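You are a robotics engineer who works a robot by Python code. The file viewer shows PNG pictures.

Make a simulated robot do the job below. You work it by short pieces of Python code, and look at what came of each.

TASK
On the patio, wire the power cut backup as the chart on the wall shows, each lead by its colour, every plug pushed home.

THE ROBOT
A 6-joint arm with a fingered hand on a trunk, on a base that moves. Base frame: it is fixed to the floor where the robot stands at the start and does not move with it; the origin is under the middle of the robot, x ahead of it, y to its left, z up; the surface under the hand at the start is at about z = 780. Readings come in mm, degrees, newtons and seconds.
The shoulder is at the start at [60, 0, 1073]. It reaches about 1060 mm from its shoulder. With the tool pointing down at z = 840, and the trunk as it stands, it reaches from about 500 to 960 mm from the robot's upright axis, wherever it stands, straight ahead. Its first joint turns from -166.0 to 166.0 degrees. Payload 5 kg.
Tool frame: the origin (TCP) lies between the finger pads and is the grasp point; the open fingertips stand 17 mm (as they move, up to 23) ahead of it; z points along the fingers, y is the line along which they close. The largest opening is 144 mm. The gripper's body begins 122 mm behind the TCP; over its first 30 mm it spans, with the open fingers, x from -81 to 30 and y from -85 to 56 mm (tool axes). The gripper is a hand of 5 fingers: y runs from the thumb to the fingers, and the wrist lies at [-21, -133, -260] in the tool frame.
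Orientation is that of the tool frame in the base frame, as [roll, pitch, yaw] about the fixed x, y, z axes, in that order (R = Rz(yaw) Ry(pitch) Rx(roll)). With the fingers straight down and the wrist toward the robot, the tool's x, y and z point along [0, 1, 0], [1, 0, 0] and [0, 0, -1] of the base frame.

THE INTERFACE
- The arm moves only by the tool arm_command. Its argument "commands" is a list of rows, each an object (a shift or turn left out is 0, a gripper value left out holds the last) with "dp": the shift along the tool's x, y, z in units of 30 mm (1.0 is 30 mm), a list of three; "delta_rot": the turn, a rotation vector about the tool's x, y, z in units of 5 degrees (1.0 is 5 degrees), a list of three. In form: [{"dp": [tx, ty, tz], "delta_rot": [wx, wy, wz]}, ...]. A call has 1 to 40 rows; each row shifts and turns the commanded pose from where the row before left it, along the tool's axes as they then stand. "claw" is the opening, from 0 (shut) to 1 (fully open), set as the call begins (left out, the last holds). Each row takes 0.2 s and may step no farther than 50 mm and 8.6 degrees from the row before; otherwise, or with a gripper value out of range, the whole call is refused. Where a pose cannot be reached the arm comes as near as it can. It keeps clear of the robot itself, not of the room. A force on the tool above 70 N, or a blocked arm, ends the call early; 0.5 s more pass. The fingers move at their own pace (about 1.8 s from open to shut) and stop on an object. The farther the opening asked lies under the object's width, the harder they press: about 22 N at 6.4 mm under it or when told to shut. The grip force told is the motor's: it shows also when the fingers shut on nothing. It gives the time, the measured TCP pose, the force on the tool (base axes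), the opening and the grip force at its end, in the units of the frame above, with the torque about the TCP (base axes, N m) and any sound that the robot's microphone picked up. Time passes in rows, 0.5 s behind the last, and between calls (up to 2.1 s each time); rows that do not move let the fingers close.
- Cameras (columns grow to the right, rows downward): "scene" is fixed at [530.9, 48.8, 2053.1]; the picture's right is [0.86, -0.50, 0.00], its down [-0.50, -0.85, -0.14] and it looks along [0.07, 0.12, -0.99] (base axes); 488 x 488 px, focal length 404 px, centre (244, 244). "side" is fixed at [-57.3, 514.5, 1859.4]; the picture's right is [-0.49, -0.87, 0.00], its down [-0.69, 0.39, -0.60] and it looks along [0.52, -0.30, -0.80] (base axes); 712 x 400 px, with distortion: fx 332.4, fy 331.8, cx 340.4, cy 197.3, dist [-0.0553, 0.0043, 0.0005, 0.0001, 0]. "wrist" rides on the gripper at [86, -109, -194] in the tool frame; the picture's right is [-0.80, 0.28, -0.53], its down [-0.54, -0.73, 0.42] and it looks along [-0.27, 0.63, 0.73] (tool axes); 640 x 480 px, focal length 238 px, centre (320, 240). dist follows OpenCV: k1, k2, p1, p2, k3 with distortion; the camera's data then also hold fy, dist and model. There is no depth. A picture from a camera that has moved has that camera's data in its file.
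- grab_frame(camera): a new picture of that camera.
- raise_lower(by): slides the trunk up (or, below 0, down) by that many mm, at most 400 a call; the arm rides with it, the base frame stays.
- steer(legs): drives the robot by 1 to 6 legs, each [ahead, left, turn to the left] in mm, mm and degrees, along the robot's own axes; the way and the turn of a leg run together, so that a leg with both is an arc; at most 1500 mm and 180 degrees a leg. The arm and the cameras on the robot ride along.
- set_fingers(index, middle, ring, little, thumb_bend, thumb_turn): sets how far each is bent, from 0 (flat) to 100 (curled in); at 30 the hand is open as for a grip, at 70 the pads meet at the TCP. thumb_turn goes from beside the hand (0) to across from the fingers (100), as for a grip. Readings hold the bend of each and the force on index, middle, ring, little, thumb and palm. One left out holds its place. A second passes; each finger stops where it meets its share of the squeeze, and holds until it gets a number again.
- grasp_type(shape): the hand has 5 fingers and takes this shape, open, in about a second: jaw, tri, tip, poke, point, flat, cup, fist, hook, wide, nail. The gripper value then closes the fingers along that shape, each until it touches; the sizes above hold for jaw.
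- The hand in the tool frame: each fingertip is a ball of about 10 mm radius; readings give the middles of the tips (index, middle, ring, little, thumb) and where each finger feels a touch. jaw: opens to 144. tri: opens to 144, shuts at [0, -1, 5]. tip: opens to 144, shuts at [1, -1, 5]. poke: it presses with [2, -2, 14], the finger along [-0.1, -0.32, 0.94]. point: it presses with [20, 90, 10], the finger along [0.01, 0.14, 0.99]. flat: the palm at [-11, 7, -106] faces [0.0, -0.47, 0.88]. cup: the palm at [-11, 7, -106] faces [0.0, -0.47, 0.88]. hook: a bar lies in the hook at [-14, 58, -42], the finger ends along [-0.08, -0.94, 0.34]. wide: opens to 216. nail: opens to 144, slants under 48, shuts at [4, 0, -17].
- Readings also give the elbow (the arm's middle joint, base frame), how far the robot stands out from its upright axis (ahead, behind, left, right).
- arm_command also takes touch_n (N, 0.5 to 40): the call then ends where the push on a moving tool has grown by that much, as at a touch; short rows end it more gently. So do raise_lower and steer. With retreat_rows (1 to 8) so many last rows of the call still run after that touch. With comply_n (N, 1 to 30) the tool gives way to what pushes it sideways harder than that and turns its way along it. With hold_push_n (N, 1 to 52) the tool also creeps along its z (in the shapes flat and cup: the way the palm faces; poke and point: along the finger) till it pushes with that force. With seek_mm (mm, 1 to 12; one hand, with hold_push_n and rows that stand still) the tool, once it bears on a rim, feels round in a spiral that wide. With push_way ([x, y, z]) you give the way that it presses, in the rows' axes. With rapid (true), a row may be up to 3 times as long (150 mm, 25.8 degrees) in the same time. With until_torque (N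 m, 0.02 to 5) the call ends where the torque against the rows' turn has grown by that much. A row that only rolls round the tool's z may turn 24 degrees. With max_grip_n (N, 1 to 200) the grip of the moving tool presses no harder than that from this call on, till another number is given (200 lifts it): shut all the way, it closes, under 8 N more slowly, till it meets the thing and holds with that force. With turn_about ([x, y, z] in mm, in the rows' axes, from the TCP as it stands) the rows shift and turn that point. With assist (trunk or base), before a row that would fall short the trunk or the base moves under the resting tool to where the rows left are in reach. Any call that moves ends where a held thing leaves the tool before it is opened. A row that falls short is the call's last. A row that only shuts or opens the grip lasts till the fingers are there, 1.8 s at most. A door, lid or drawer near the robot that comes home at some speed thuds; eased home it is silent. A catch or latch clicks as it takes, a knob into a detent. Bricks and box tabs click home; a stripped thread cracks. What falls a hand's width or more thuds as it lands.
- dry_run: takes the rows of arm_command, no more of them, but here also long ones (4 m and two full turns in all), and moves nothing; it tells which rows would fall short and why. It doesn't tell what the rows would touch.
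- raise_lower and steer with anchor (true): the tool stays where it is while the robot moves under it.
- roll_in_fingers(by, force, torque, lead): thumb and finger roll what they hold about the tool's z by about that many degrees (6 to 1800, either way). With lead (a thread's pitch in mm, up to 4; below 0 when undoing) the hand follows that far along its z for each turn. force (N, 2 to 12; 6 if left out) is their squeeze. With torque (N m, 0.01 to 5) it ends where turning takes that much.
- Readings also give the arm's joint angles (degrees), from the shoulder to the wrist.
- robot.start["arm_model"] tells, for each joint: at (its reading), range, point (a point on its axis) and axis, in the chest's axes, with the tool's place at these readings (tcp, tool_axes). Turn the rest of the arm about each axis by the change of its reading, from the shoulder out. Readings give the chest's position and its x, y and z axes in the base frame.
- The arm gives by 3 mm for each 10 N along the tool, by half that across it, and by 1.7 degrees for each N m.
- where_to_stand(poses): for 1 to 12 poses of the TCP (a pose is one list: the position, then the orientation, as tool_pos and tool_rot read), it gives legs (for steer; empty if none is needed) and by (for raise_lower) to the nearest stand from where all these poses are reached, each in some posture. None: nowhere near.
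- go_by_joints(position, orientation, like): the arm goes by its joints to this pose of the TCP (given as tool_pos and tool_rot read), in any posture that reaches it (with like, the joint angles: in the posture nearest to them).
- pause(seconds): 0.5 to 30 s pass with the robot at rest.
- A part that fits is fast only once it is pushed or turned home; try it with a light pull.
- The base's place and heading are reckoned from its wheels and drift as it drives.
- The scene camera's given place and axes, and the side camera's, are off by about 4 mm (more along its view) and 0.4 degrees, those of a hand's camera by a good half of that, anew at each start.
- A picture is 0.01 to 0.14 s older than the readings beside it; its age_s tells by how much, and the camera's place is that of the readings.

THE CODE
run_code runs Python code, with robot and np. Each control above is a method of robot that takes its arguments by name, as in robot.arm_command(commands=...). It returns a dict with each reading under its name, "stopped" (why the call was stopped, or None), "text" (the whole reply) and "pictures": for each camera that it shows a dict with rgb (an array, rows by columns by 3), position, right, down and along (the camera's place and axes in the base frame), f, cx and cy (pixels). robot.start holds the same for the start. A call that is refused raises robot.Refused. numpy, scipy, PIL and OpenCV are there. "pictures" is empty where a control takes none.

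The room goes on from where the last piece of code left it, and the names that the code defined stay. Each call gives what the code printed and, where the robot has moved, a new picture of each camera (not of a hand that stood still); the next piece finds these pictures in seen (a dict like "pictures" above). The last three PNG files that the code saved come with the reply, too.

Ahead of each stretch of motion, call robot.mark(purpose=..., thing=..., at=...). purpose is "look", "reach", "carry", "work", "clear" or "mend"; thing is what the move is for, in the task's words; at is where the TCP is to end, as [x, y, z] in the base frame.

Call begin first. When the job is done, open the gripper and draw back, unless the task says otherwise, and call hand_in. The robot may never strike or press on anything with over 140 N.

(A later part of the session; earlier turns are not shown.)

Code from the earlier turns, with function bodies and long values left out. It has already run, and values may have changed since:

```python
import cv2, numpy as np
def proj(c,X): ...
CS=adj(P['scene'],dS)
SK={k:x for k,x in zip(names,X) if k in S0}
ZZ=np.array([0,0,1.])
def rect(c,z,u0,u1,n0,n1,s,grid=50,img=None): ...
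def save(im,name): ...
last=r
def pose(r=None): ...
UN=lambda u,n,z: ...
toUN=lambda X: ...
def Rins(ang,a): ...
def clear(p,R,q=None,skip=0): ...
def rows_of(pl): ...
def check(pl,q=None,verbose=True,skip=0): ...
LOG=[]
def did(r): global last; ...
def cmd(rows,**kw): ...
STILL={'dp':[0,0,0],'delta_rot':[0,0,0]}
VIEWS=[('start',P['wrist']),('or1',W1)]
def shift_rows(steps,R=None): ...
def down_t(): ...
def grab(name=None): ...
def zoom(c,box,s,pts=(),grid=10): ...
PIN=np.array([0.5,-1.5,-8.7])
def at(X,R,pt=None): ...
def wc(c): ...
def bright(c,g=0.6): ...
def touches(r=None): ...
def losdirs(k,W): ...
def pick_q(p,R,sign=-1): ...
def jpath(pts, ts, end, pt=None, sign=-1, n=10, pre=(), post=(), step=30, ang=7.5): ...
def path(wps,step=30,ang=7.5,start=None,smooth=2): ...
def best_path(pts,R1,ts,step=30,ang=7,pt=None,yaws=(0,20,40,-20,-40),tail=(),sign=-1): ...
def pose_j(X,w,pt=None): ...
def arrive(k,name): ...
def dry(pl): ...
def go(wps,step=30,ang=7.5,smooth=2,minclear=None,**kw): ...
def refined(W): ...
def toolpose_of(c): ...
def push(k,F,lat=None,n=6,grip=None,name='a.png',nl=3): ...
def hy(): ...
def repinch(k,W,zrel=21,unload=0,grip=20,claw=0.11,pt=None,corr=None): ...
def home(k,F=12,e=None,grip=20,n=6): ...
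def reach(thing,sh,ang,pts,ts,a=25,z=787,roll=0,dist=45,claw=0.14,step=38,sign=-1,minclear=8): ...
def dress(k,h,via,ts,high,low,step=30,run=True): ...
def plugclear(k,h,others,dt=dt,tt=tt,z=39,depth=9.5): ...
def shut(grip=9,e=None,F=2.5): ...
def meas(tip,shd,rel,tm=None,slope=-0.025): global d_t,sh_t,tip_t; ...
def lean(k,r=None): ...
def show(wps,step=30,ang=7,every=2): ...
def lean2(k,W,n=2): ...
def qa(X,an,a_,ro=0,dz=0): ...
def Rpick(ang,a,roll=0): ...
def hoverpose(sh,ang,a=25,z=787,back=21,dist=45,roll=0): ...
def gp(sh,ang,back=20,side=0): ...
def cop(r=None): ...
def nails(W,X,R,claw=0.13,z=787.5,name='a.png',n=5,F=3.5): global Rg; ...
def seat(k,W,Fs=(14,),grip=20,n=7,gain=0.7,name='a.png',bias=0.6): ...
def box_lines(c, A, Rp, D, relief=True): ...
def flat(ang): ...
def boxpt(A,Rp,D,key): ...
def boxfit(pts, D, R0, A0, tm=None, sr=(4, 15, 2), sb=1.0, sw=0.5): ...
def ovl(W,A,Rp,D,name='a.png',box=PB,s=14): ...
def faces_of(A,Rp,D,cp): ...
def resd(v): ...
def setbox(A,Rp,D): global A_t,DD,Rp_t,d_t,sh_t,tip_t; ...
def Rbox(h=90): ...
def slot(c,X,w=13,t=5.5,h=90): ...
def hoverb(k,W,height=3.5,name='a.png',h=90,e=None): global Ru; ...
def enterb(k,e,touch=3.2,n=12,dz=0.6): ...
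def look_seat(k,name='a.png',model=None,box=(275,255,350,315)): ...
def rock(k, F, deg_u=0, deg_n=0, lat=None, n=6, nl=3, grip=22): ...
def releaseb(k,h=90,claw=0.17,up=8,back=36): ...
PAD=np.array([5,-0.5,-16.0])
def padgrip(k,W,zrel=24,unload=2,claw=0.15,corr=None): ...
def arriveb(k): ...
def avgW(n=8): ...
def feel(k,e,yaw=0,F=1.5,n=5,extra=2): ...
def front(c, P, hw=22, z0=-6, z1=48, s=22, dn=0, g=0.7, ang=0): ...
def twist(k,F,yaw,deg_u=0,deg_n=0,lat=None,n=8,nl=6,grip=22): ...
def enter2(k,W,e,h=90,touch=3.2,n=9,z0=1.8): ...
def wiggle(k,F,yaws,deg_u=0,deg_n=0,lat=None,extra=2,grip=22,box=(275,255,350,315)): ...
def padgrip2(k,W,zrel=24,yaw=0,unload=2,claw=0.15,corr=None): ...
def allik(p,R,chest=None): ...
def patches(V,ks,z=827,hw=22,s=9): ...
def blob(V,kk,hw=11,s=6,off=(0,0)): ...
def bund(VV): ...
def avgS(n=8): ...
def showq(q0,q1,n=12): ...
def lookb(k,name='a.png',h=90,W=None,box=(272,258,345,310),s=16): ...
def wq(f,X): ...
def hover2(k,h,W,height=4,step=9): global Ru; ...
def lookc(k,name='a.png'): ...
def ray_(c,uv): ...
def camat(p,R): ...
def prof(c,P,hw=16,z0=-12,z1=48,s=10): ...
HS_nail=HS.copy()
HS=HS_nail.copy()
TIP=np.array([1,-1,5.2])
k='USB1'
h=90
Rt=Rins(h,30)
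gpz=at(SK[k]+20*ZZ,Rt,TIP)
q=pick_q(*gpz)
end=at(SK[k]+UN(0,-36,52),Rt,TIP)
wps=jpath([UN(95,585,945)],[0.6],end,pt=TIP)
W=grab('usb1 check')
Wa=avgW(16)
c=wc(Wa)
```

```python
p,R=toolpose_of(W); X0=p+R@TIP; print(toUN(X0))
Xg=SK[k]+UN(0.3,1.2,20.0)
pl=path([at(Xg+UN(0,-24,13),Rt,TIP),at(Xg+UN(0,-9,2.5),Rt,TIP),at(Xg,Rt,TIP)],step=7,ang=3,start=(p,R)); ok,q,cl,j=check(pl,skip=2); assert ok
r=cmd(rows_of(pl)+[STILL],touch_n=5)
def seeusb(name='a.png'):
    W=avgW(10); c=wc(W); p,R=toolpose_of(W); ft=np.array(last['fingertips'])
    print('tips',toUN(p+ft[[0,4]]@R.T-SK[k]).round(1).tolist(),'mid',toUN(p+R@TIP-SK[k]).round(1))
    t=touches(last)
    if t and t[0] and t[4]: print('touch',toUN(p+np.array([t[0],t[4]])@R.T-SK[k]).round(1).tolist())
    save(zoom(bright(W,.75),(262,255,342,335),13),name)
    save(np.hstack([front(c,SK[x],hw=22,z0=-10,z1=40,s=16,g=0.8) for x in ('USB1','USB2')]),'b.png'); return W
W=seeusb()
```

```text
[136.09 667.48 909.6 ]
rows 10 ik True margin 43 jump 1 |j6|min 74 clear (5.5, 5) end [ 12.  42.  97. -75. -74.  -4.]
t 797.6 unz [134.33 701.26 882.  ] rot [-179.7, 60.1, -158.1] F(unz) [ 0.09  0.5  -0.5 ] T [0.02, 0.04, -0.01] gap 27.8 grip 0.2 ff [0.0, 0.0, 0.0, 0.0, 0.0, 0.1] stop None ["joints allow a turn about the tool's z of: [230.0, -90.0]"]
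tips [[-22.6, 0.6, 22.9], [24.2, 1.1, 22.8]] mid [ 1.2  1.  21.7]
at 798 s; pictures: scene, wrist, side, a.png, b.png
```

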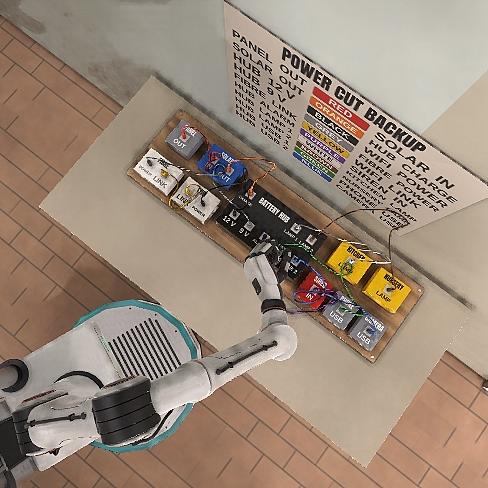

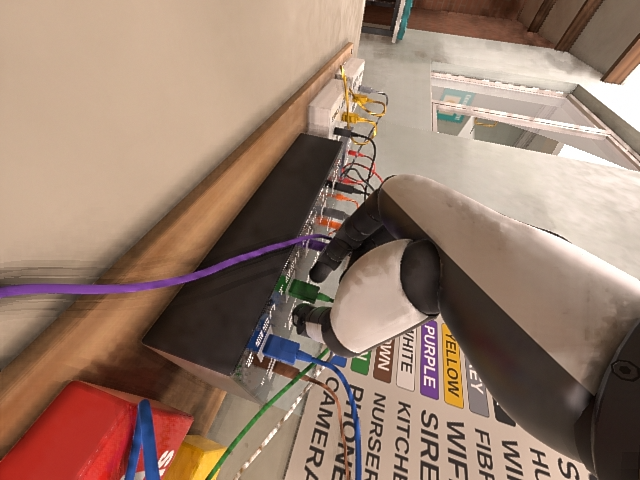

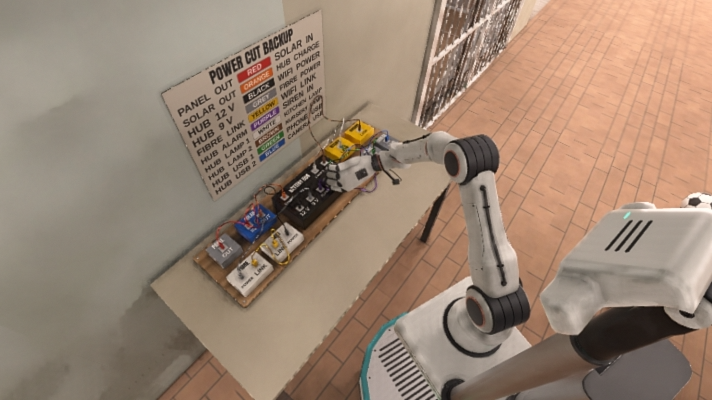

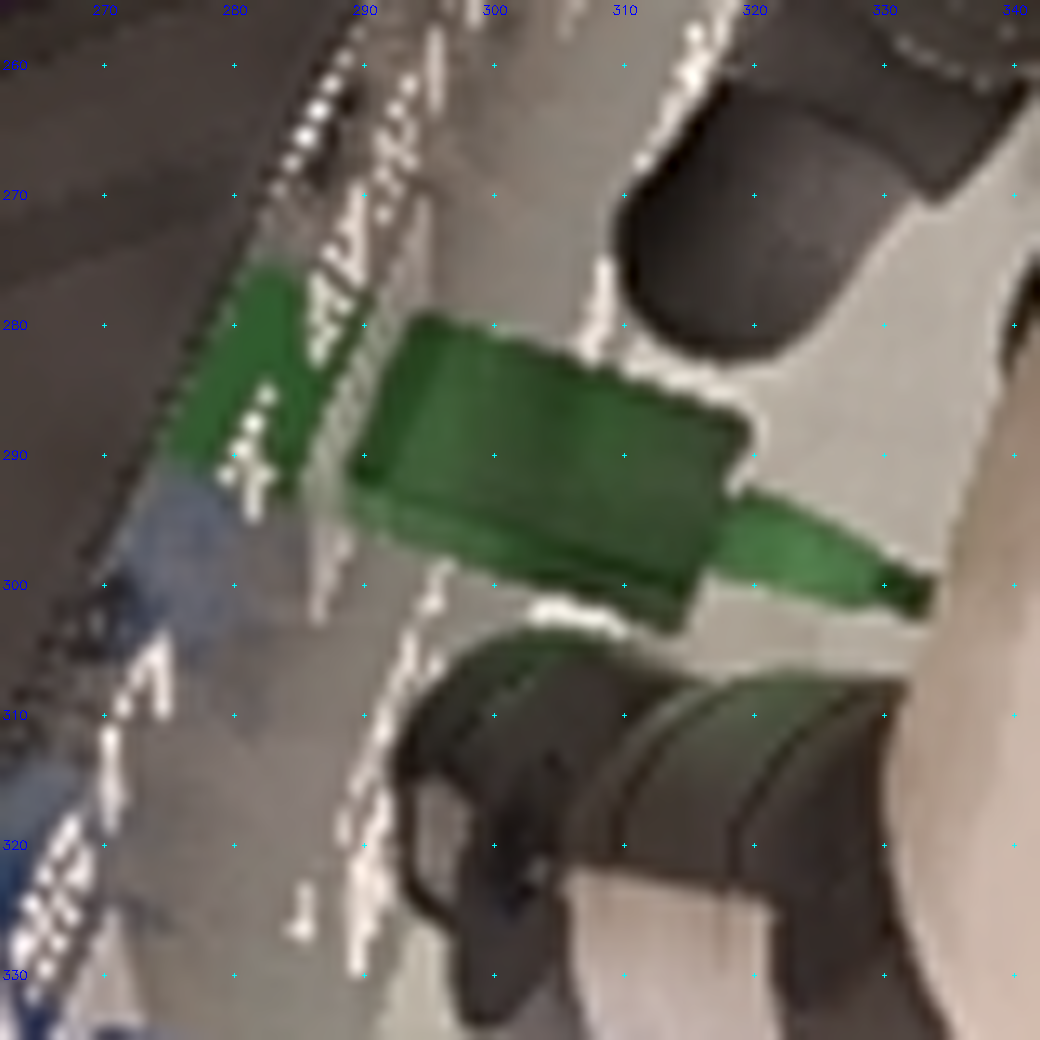

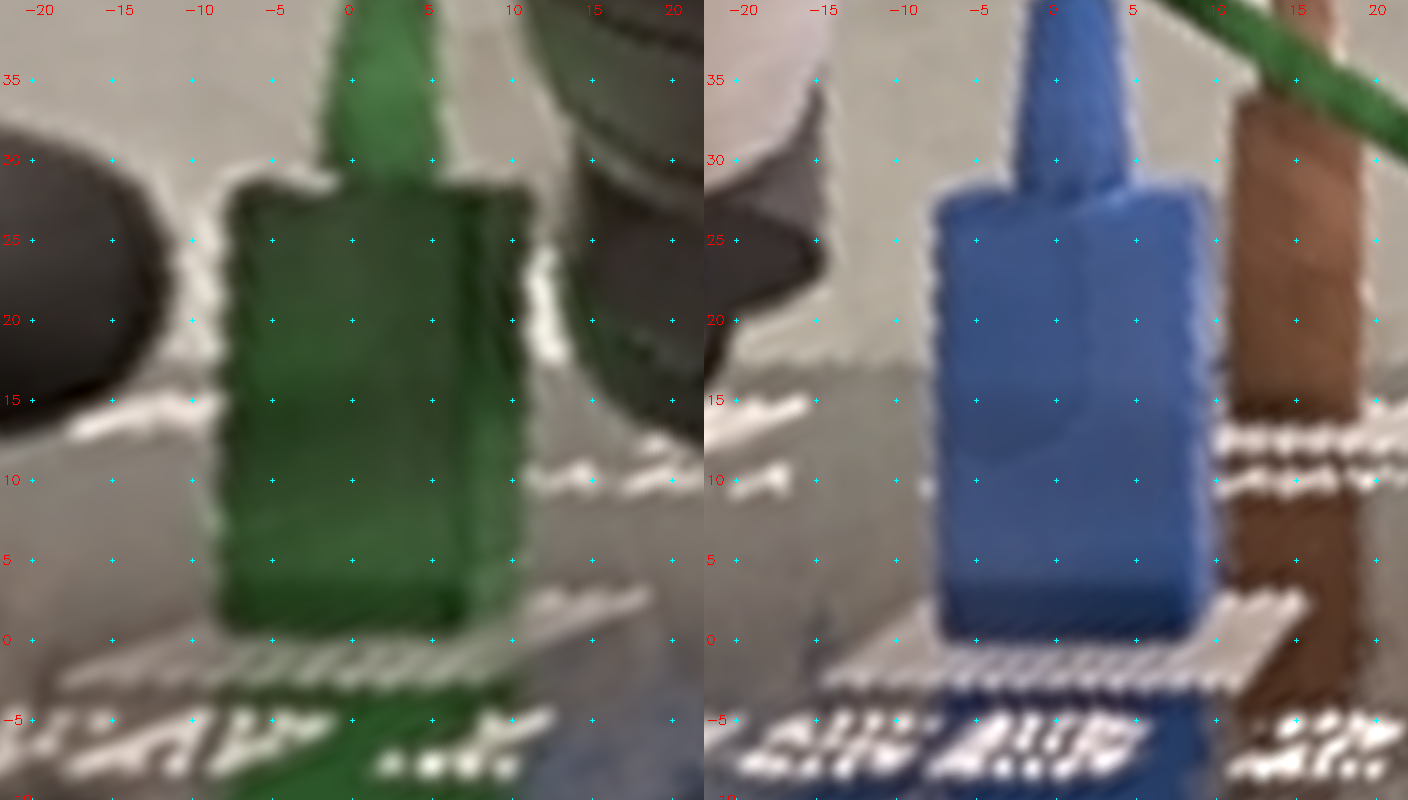

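```python
r=cmd(shift_rows([UN(-0.1,0,-1.0)]*2)+[STILL]*3,claw=0.0,max_grip_n=22)
print(toUN(np.array(r['mean force'])))
W=seeusb()
```

```text
t 799.1 unz [133.88 702.3  879.  ] rot [-179.7, 60.1, -158.1] F(unz) [-0.43 -0.26 -0.1 ] T [0.07, -0.03, 0.02] gap 13.5 grip 22.4 ff [14.0, 0.0, 0.1, 0.0, 13.5, 0.0] stop None ['mean force: [-0.2, 0.0, 0.22]', 'touch: [[1.6, 5.8, 5.0], -, -, -, [-0.1, -10.2, 3.7]]', "joints allow a turn about the tool's z of: [230.0, -90.0]"]
[-0.07 -0.19  0.22]
tips [[-13.7, 0.7, 17.1], [18.5, 0.8, 19.9]] mid [ 0.2  1.8 18.1]
touch [[-6.6, 1.3, 17.6], [9.4, 1.0, 19.8]]
at 799 s; pictures: scene, wrist, side, a.png, b.png
```

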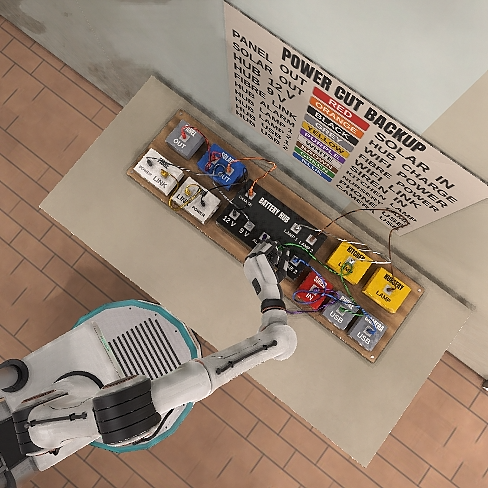

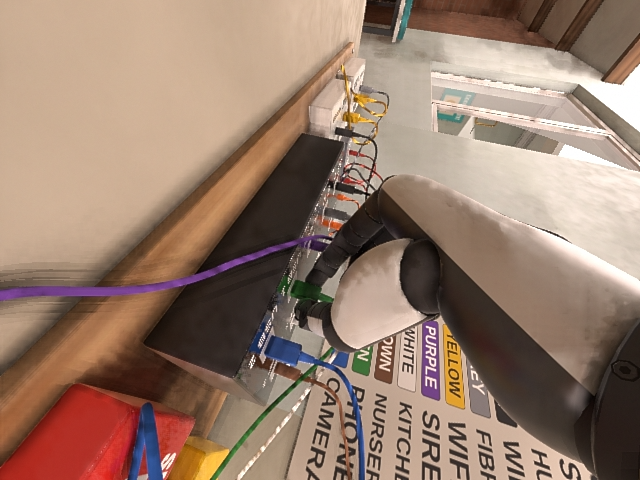

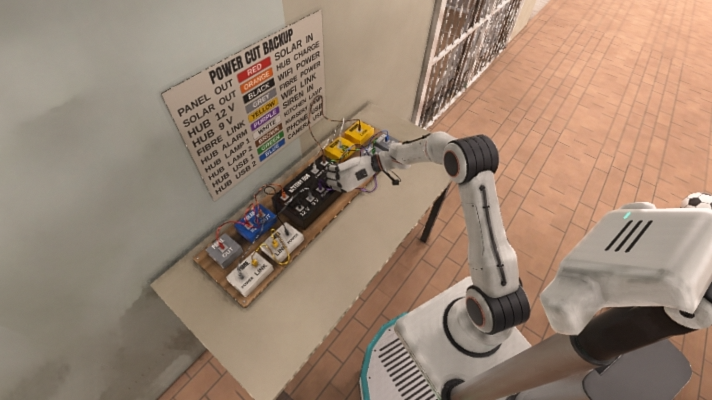

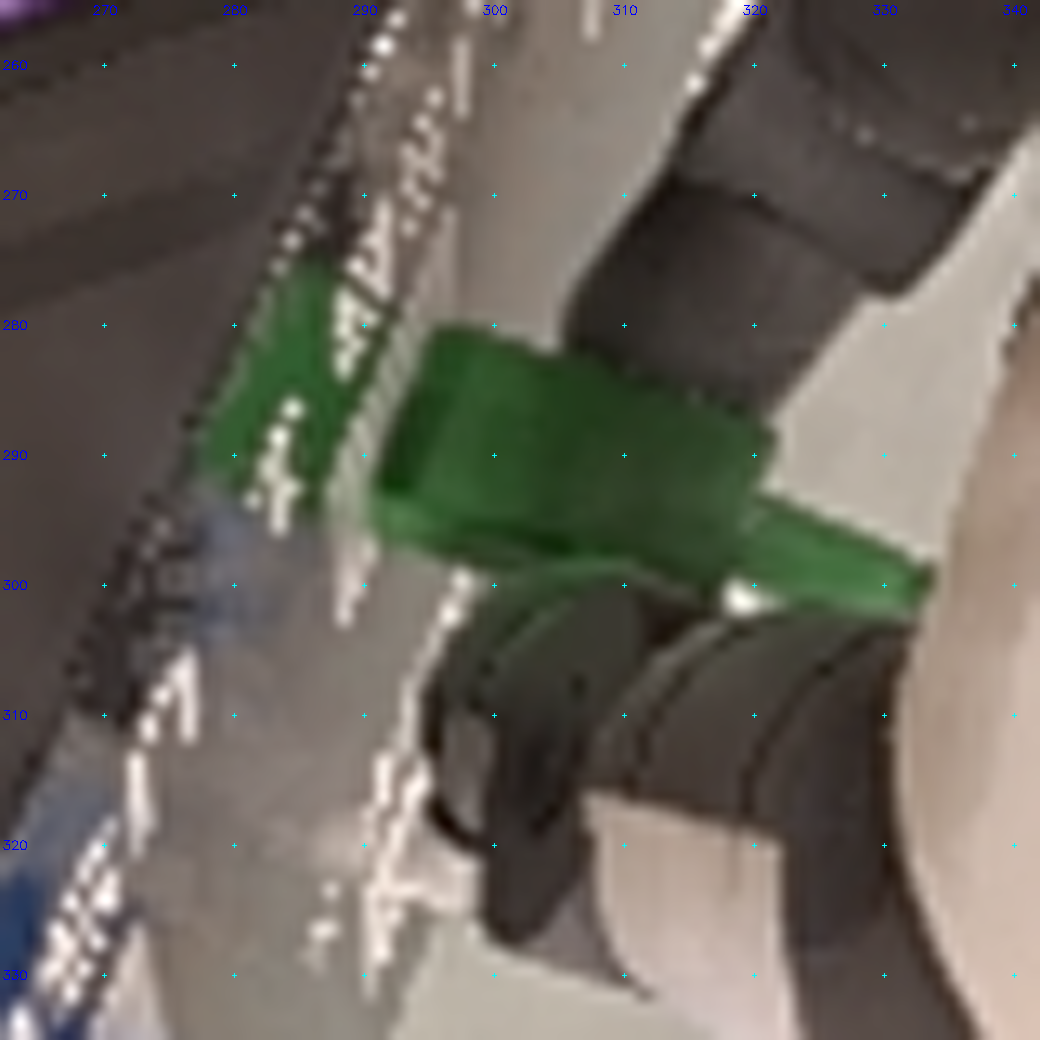

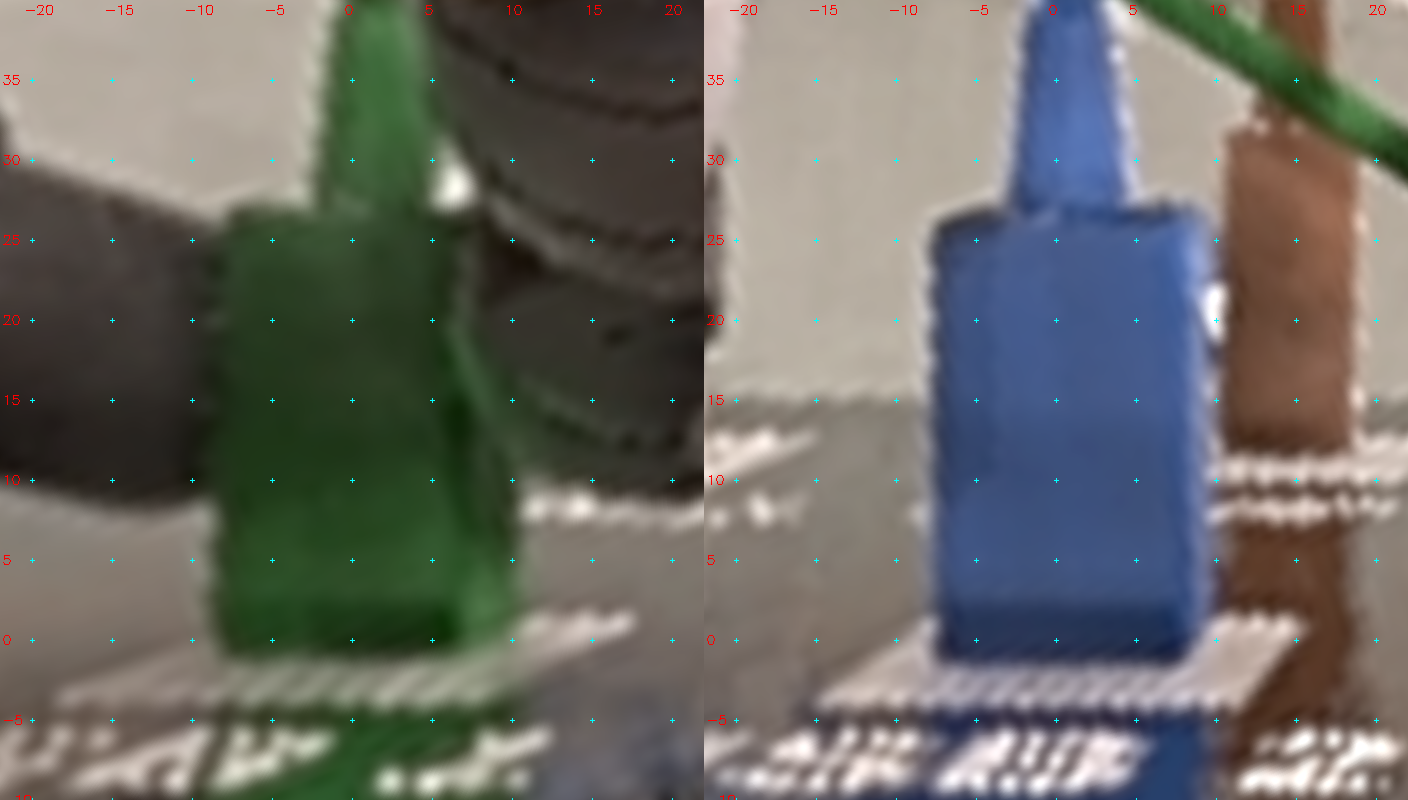

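```python
robot.mark(purpose='work',thing='push green plug home in HUB USB 1',at=(pose()[0]-3*ZZ).round().tolist())
r=cmd(shift_rows([UN(0,-0.75,0)]*3)+[STILL]*4,hold_push_n=16,push_way=down_t(),claw=0.0,max_grip_n=30)
print(toUN(np.array(r['mean force'])))
W=seeusb()
```

```text
t 800.8 unz [133.34 700.68 877.  ] rot [-179.9, 60.6, -158.1] F(unz) [-3.27  2.05 15.6 ] T [0.11, -0.02, -0.01] gap 12.5 grip 21.6 ff [21.7, 0.1, 0.1, 0.0, 19.4, 0.0] stop None ['mean force: [0.73, 3.31, 14.52]', 'touch: [[3.6, 7.3, 5.6], -, -, -, [-0.9, -9.4, 3.3]]', "joints allow a turn about the tool's z of: [230.0, -90.0]"]
[-2.81  1.9  14.52]
tips [[-13.8, -0.2, 13.4], [16.3, -0.4, 19.3]] mid [ 0.1  0.5 15.8]
touch [[-8.2, -0.4, 13.3], [8.5, -0.2, 18.4]]
at 801 s; pictures: scene, wrist, side, a.png, b.png
```

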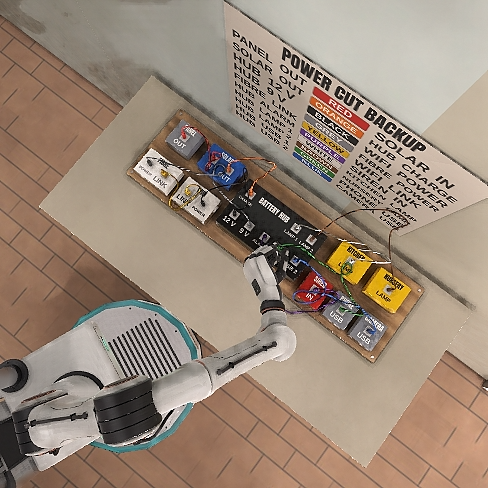

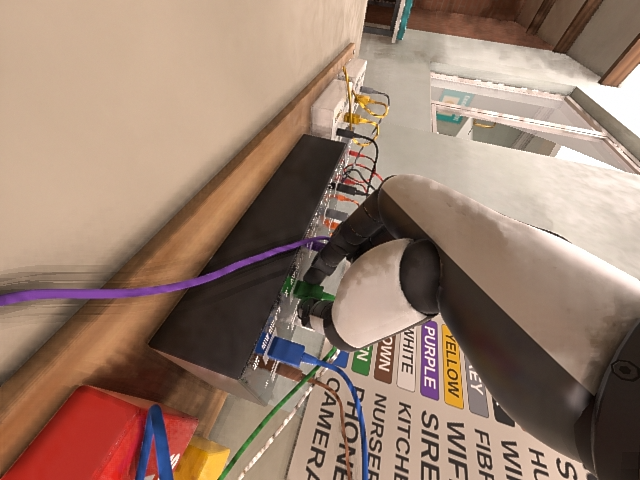

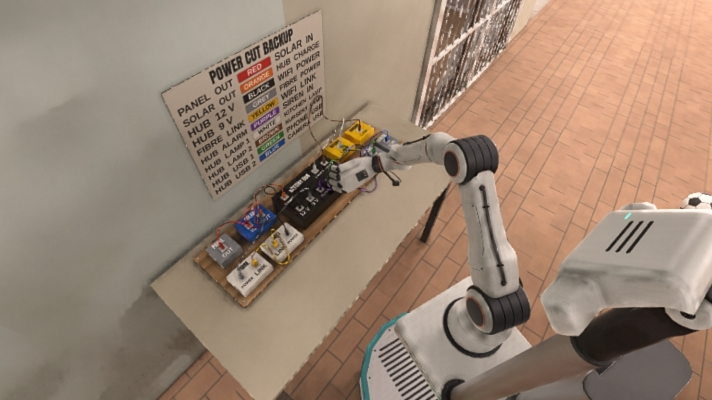

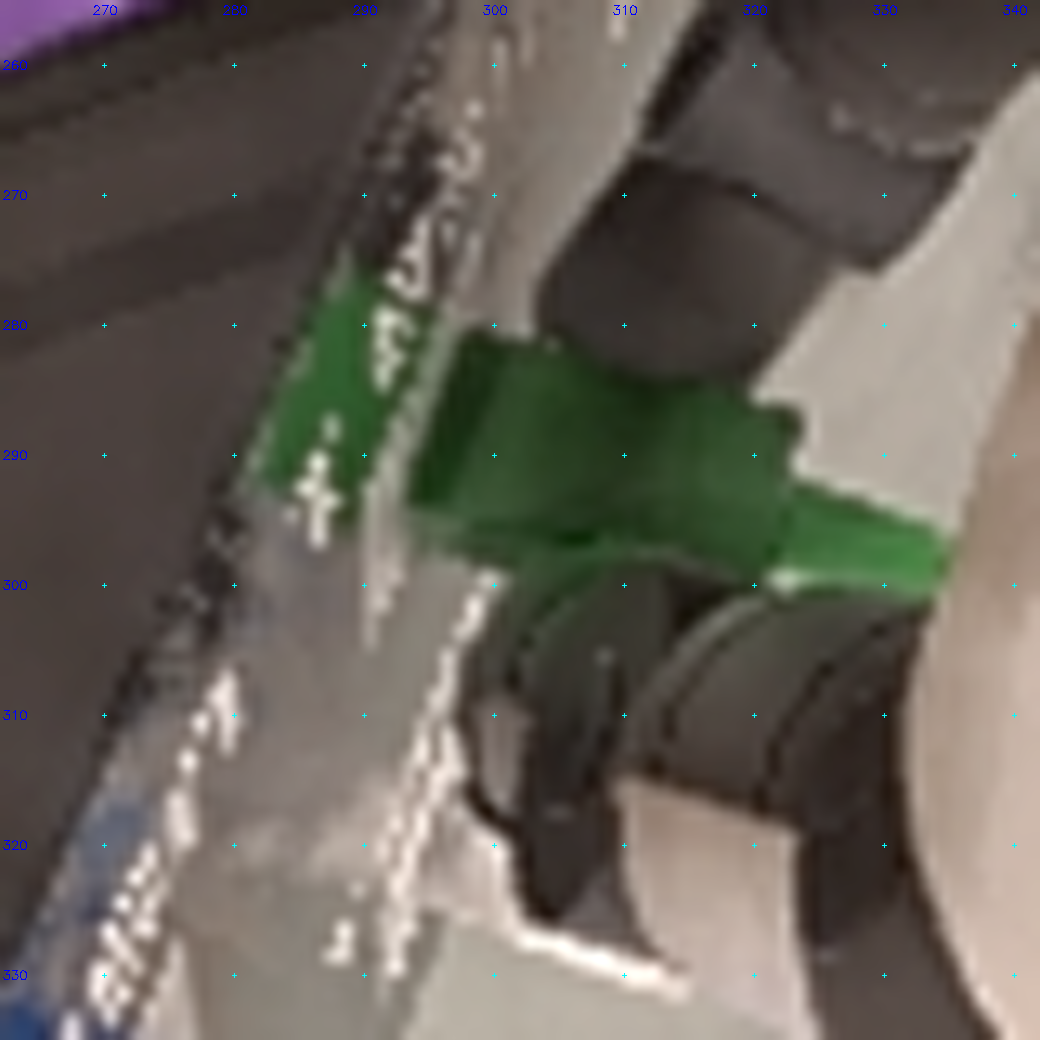

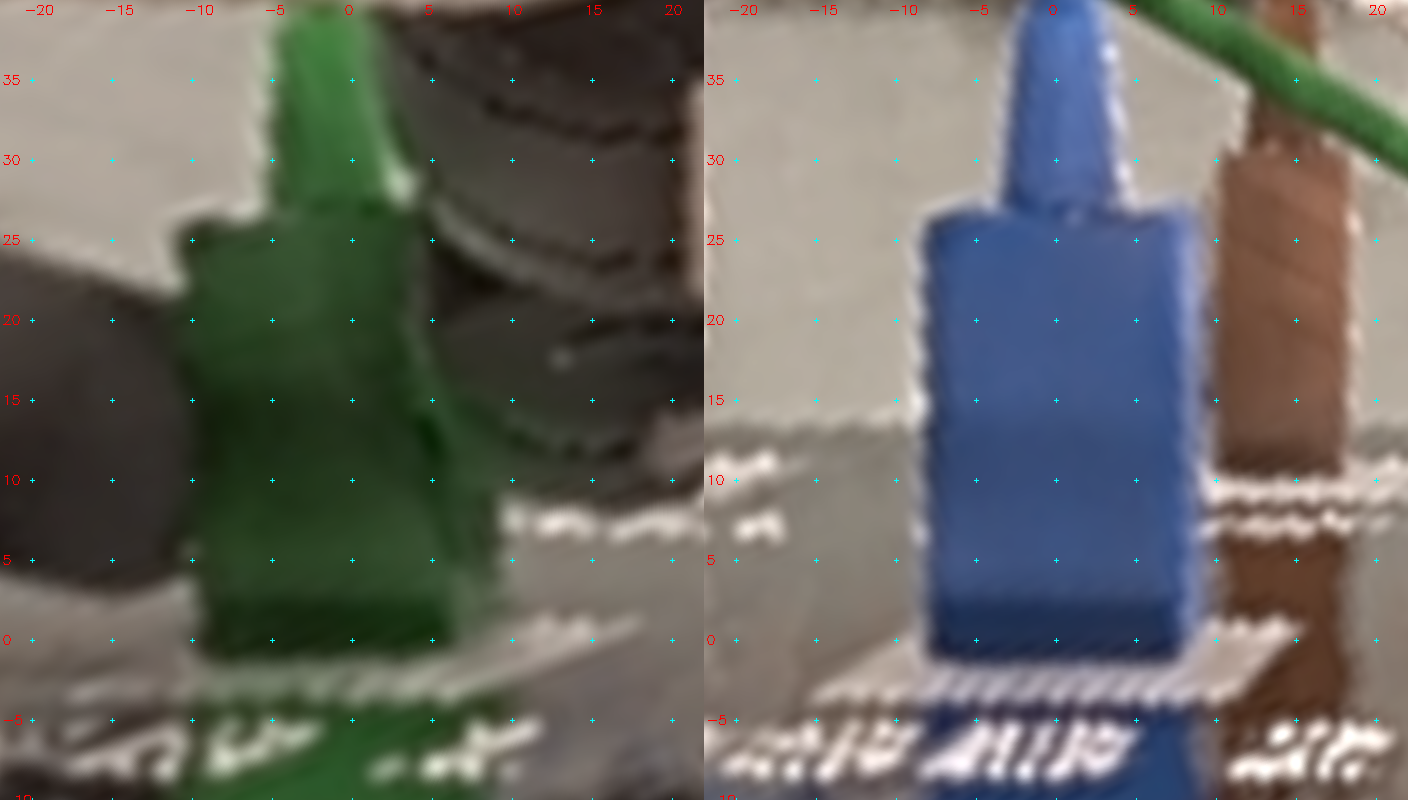

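```python
r=cmd(shift_rows([UN(0,0.4,2.5)]*2+[1.0*ZZ]*4+[0.6*ZZ])+[STILL]*2)
print(toUN(np.array(r['mean force'])))
W=seeusb()
```

```text
t 802.9 unz [134.83 701.16 878.5 ] rot [-179.7, 60.1, -158.0] F(unz) [0.55 1.93 2.4 ] T [0.01, -0.01, -0.01] gap 12.5 grip 21.4 ff [18.7, 0.0, 0.0, 0.1, 19.5, 0.0] stop None ['mean force: [2.43, 0.05, 1.33]', 'touch: [[2.9, 6.1, 6.0], -, -, -, [0.9, -9.9, 3.6]]', "joints allow a turn about the tool's z of: [230.0, -90.0]"]
[0.85 2.28 1.33]
tips [[-12.8, -0.0, 15.1], [17.9, -0.4, 18.0]] mid [ 1.   0.7 17.5]
touch [[-6.1, 0.5, 15.4], [9.9, -0.6, 18.4]]
at 803 s; pictures: scene, wrist, side, a.png, b.png
```

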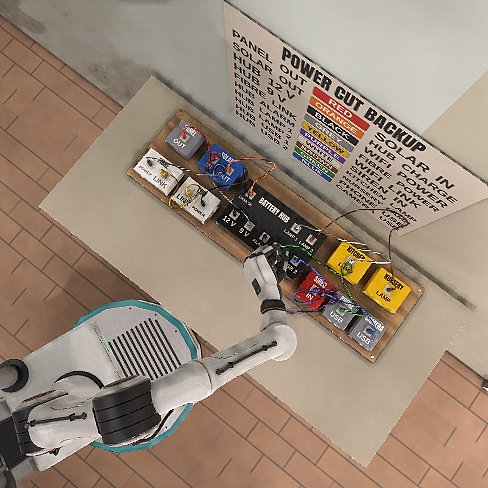

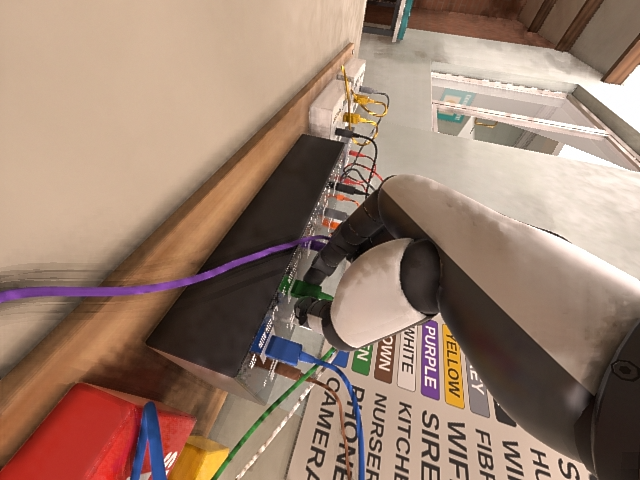

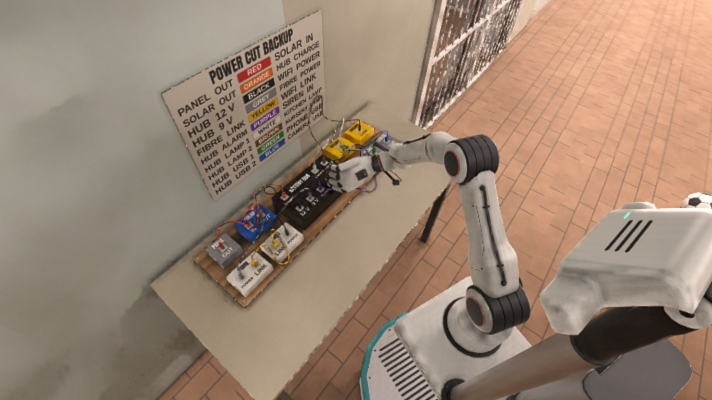

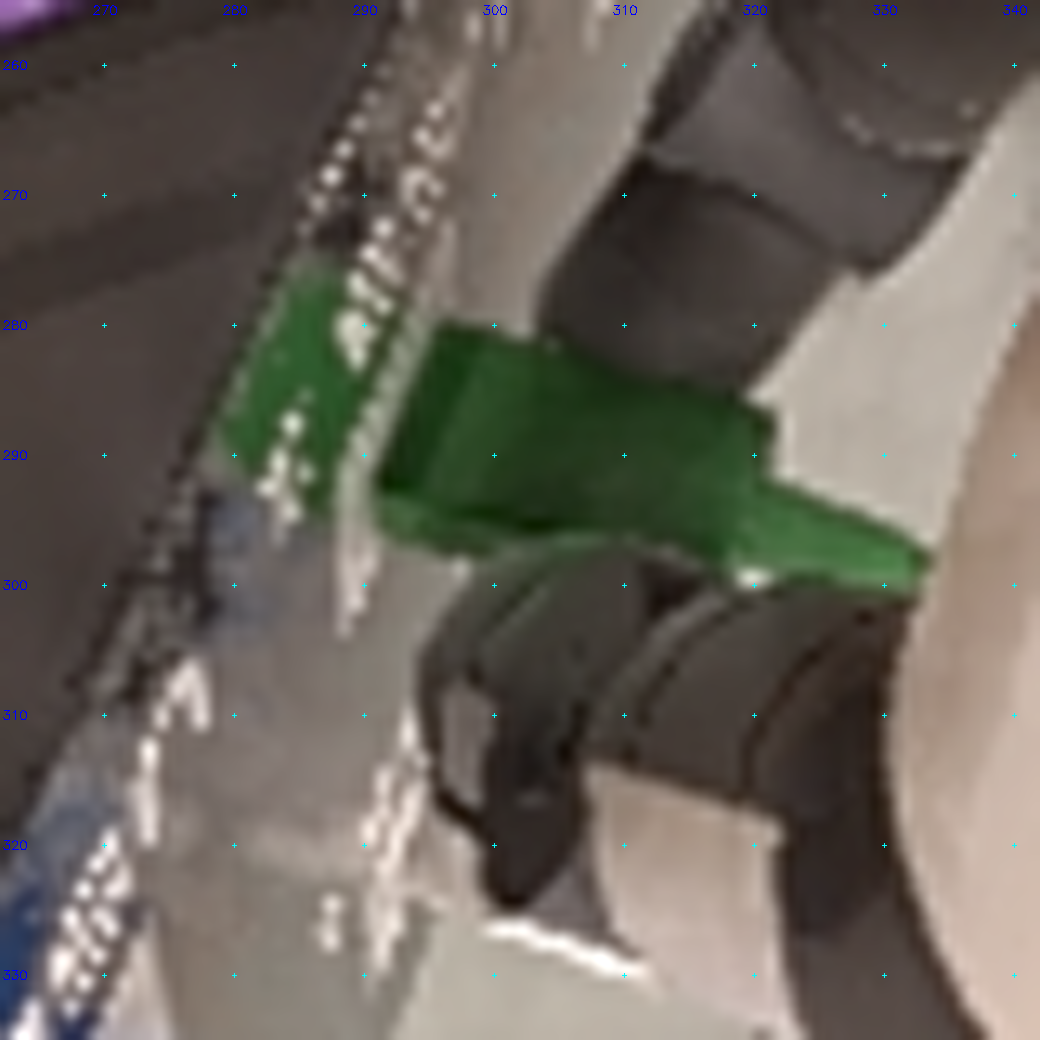

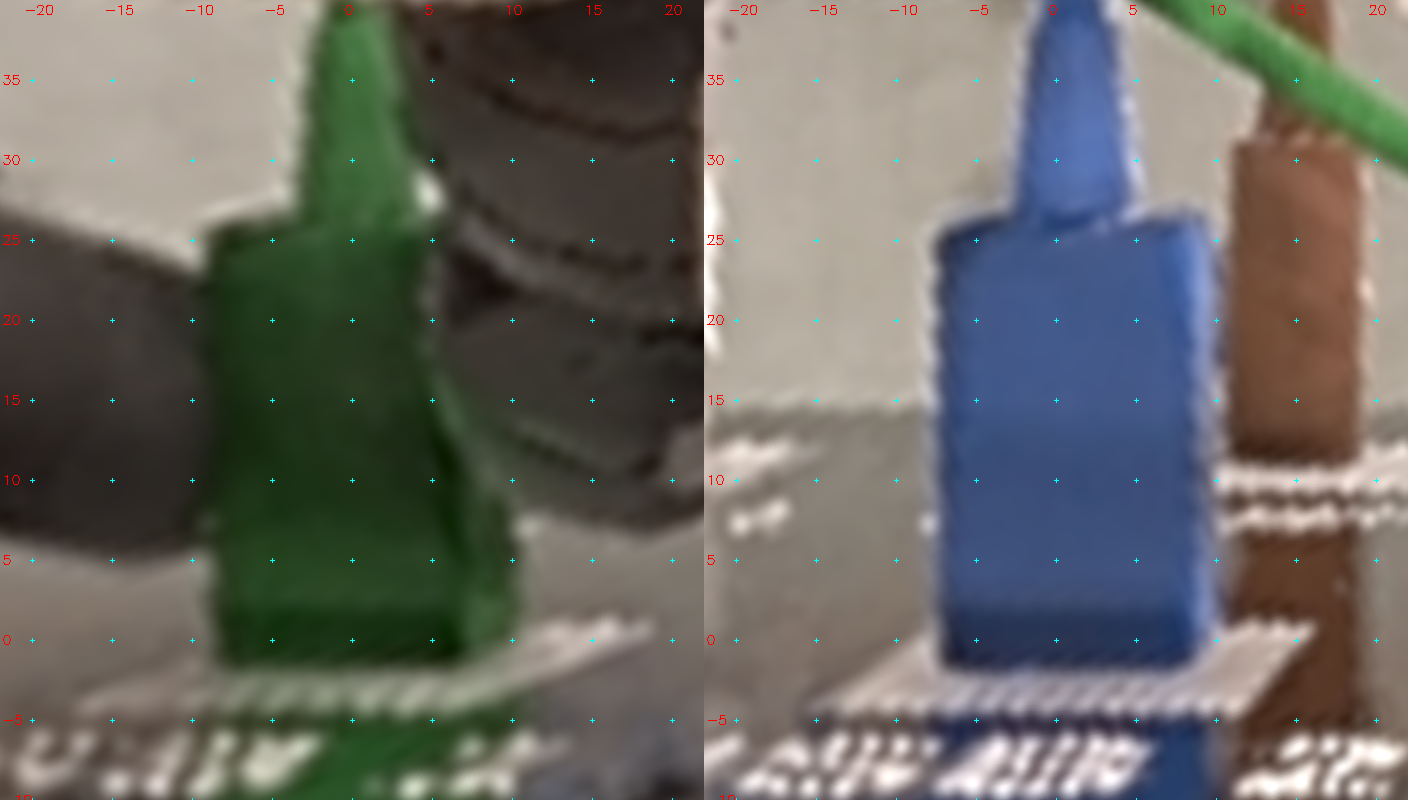

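```python
r=cmd(shift_rows([UN(0,0.1,1.0)]*8)+[STILL]*2,touch_n=14)
print(r.get('mean force') and toUN(np.array(r['mean force'])))
W=seeusb()
```

```text
t 805.1 unz [134.01 702.89 883.  ] rot [-179.7, 59.7, -157.9] F(unz) [ 1.39  1.06 -8.  ] T [-0.04, -0.04, 0.0] gap 12.2 grip 21.8 ff [17.1, 0.0, 0.0, 0.0, 18.9, 0.0] stop None ['mean force: [2.21, -0.58, -7.37]', 'touch: [[5.2, 4.7, 5.1], -, -, -, [6.2, -11.0, 3.4]]', "joints allow a turn about the tool's z of: [230.0, -90.0]"]
[ 1.36  1.84 -7.37]
tips [[-12.7, 0.2, 20.9], [18.0, -1.2, 18.9]] mid [ 0.6  1.8 22.9]
touch [[-5.1, -0.4, 19.3], [10.6, -2.3, 19.3]]
at 805 s; pictures: scene, wrist, side, a.png, b.png
```

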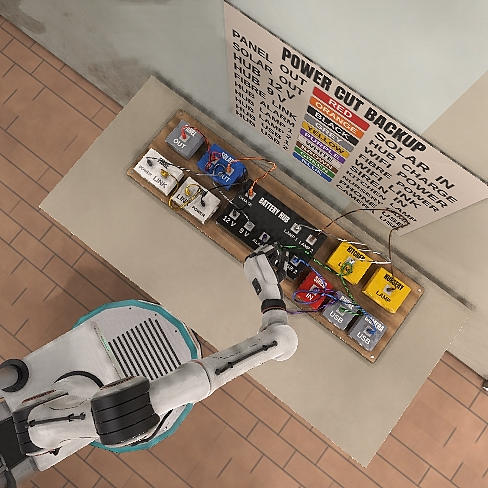

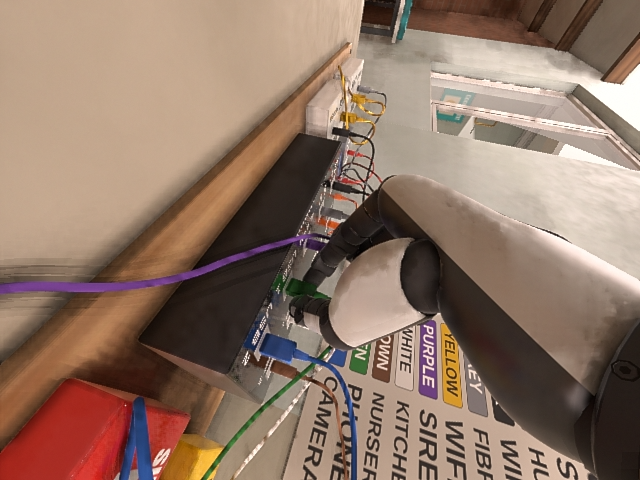

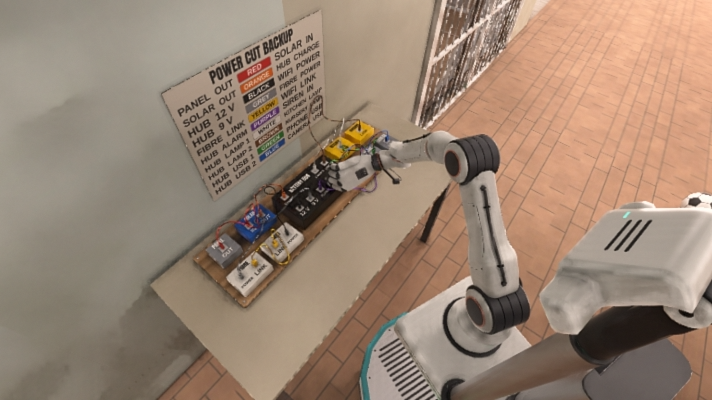

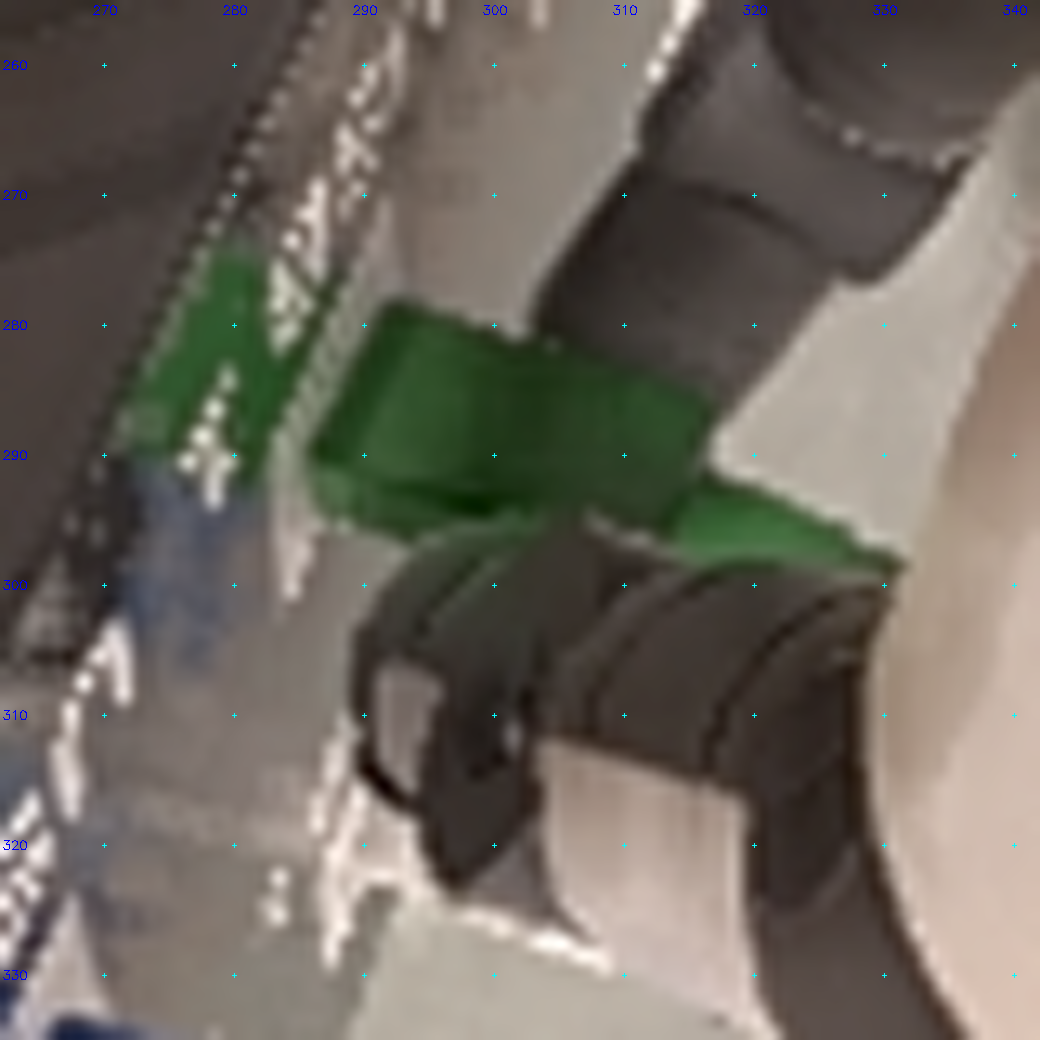

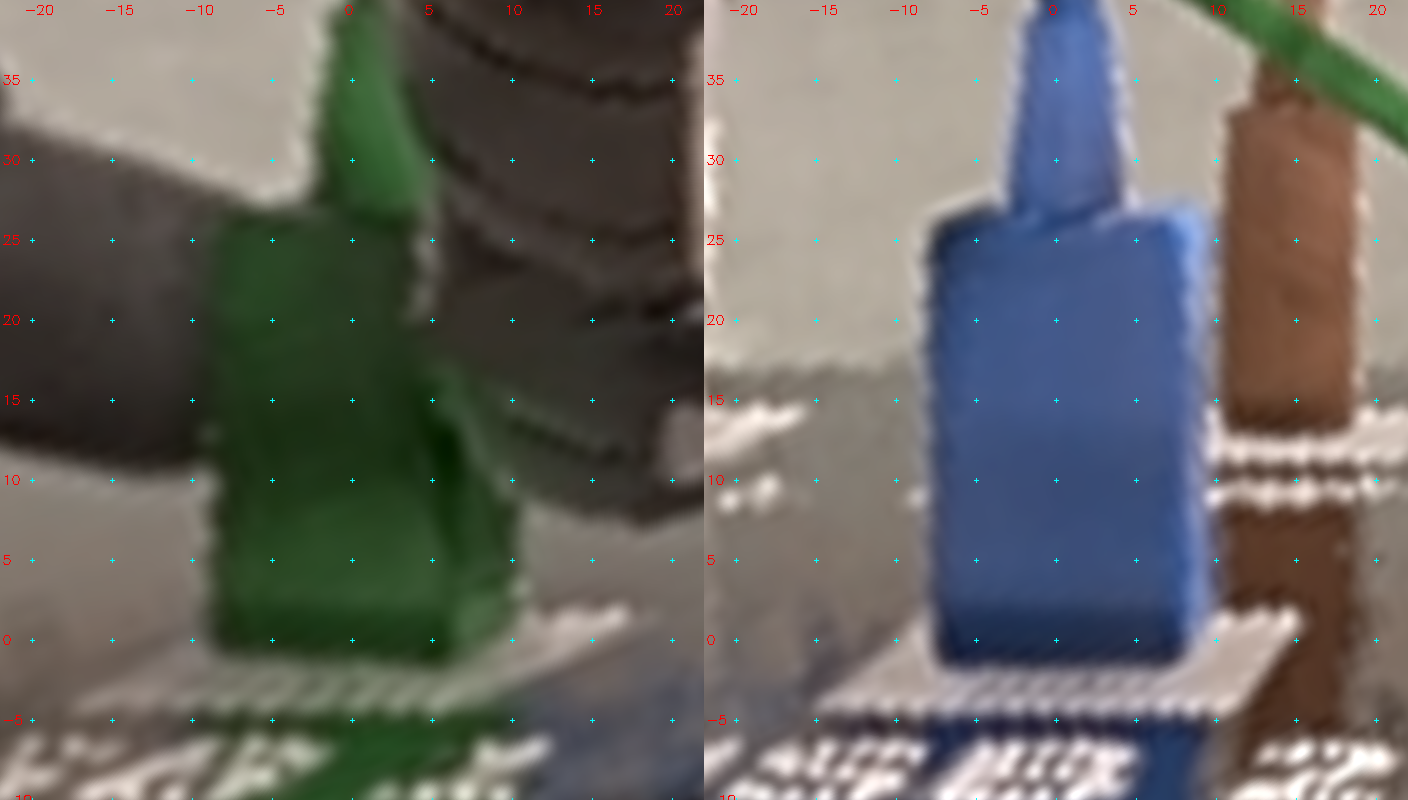

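```python
r=cmd(shift_rows([UN(0,0.25,1.0)]*6)+[STILL]*2,touch_n=7)
print(r.get('mean force') and toUN(np.array(r['mean force'])))
W=seeusb()
```

```text
t 806.9 unz [134.05 701.91 893.3 ] rot [179.8, 60.1, -158.3] F(unz) [0.81 0.97 0.2 ] T [0.0, 0.01, -0.02] gap 11.6 grip 22.8 ff [19.9, 0.0, 0.1, 0.0, 19.9, 0.0] stop None ['mean force: [-0.55, -0.14, -0.7]', 'touch: [[5.0, 6.6, 5.1], -, -, -, [4.0, -10.7, 4.0]]', "joints allow a turn about the tool's z of: [240.0, -90.0]", 'heard: pop']
[-0.07 -0.56 -0.7 ]
tips [[-13.1, 0.2, 30.8], [17.2, -0.9, 29.3]] mid [ 0.2  1.8 32.6]
touch [[-7.4, -0.3, 29.3], [9.9, -0.7, 30.6]]
at 807 s; pictures: scene, wrist, side, a.png, b.png
```

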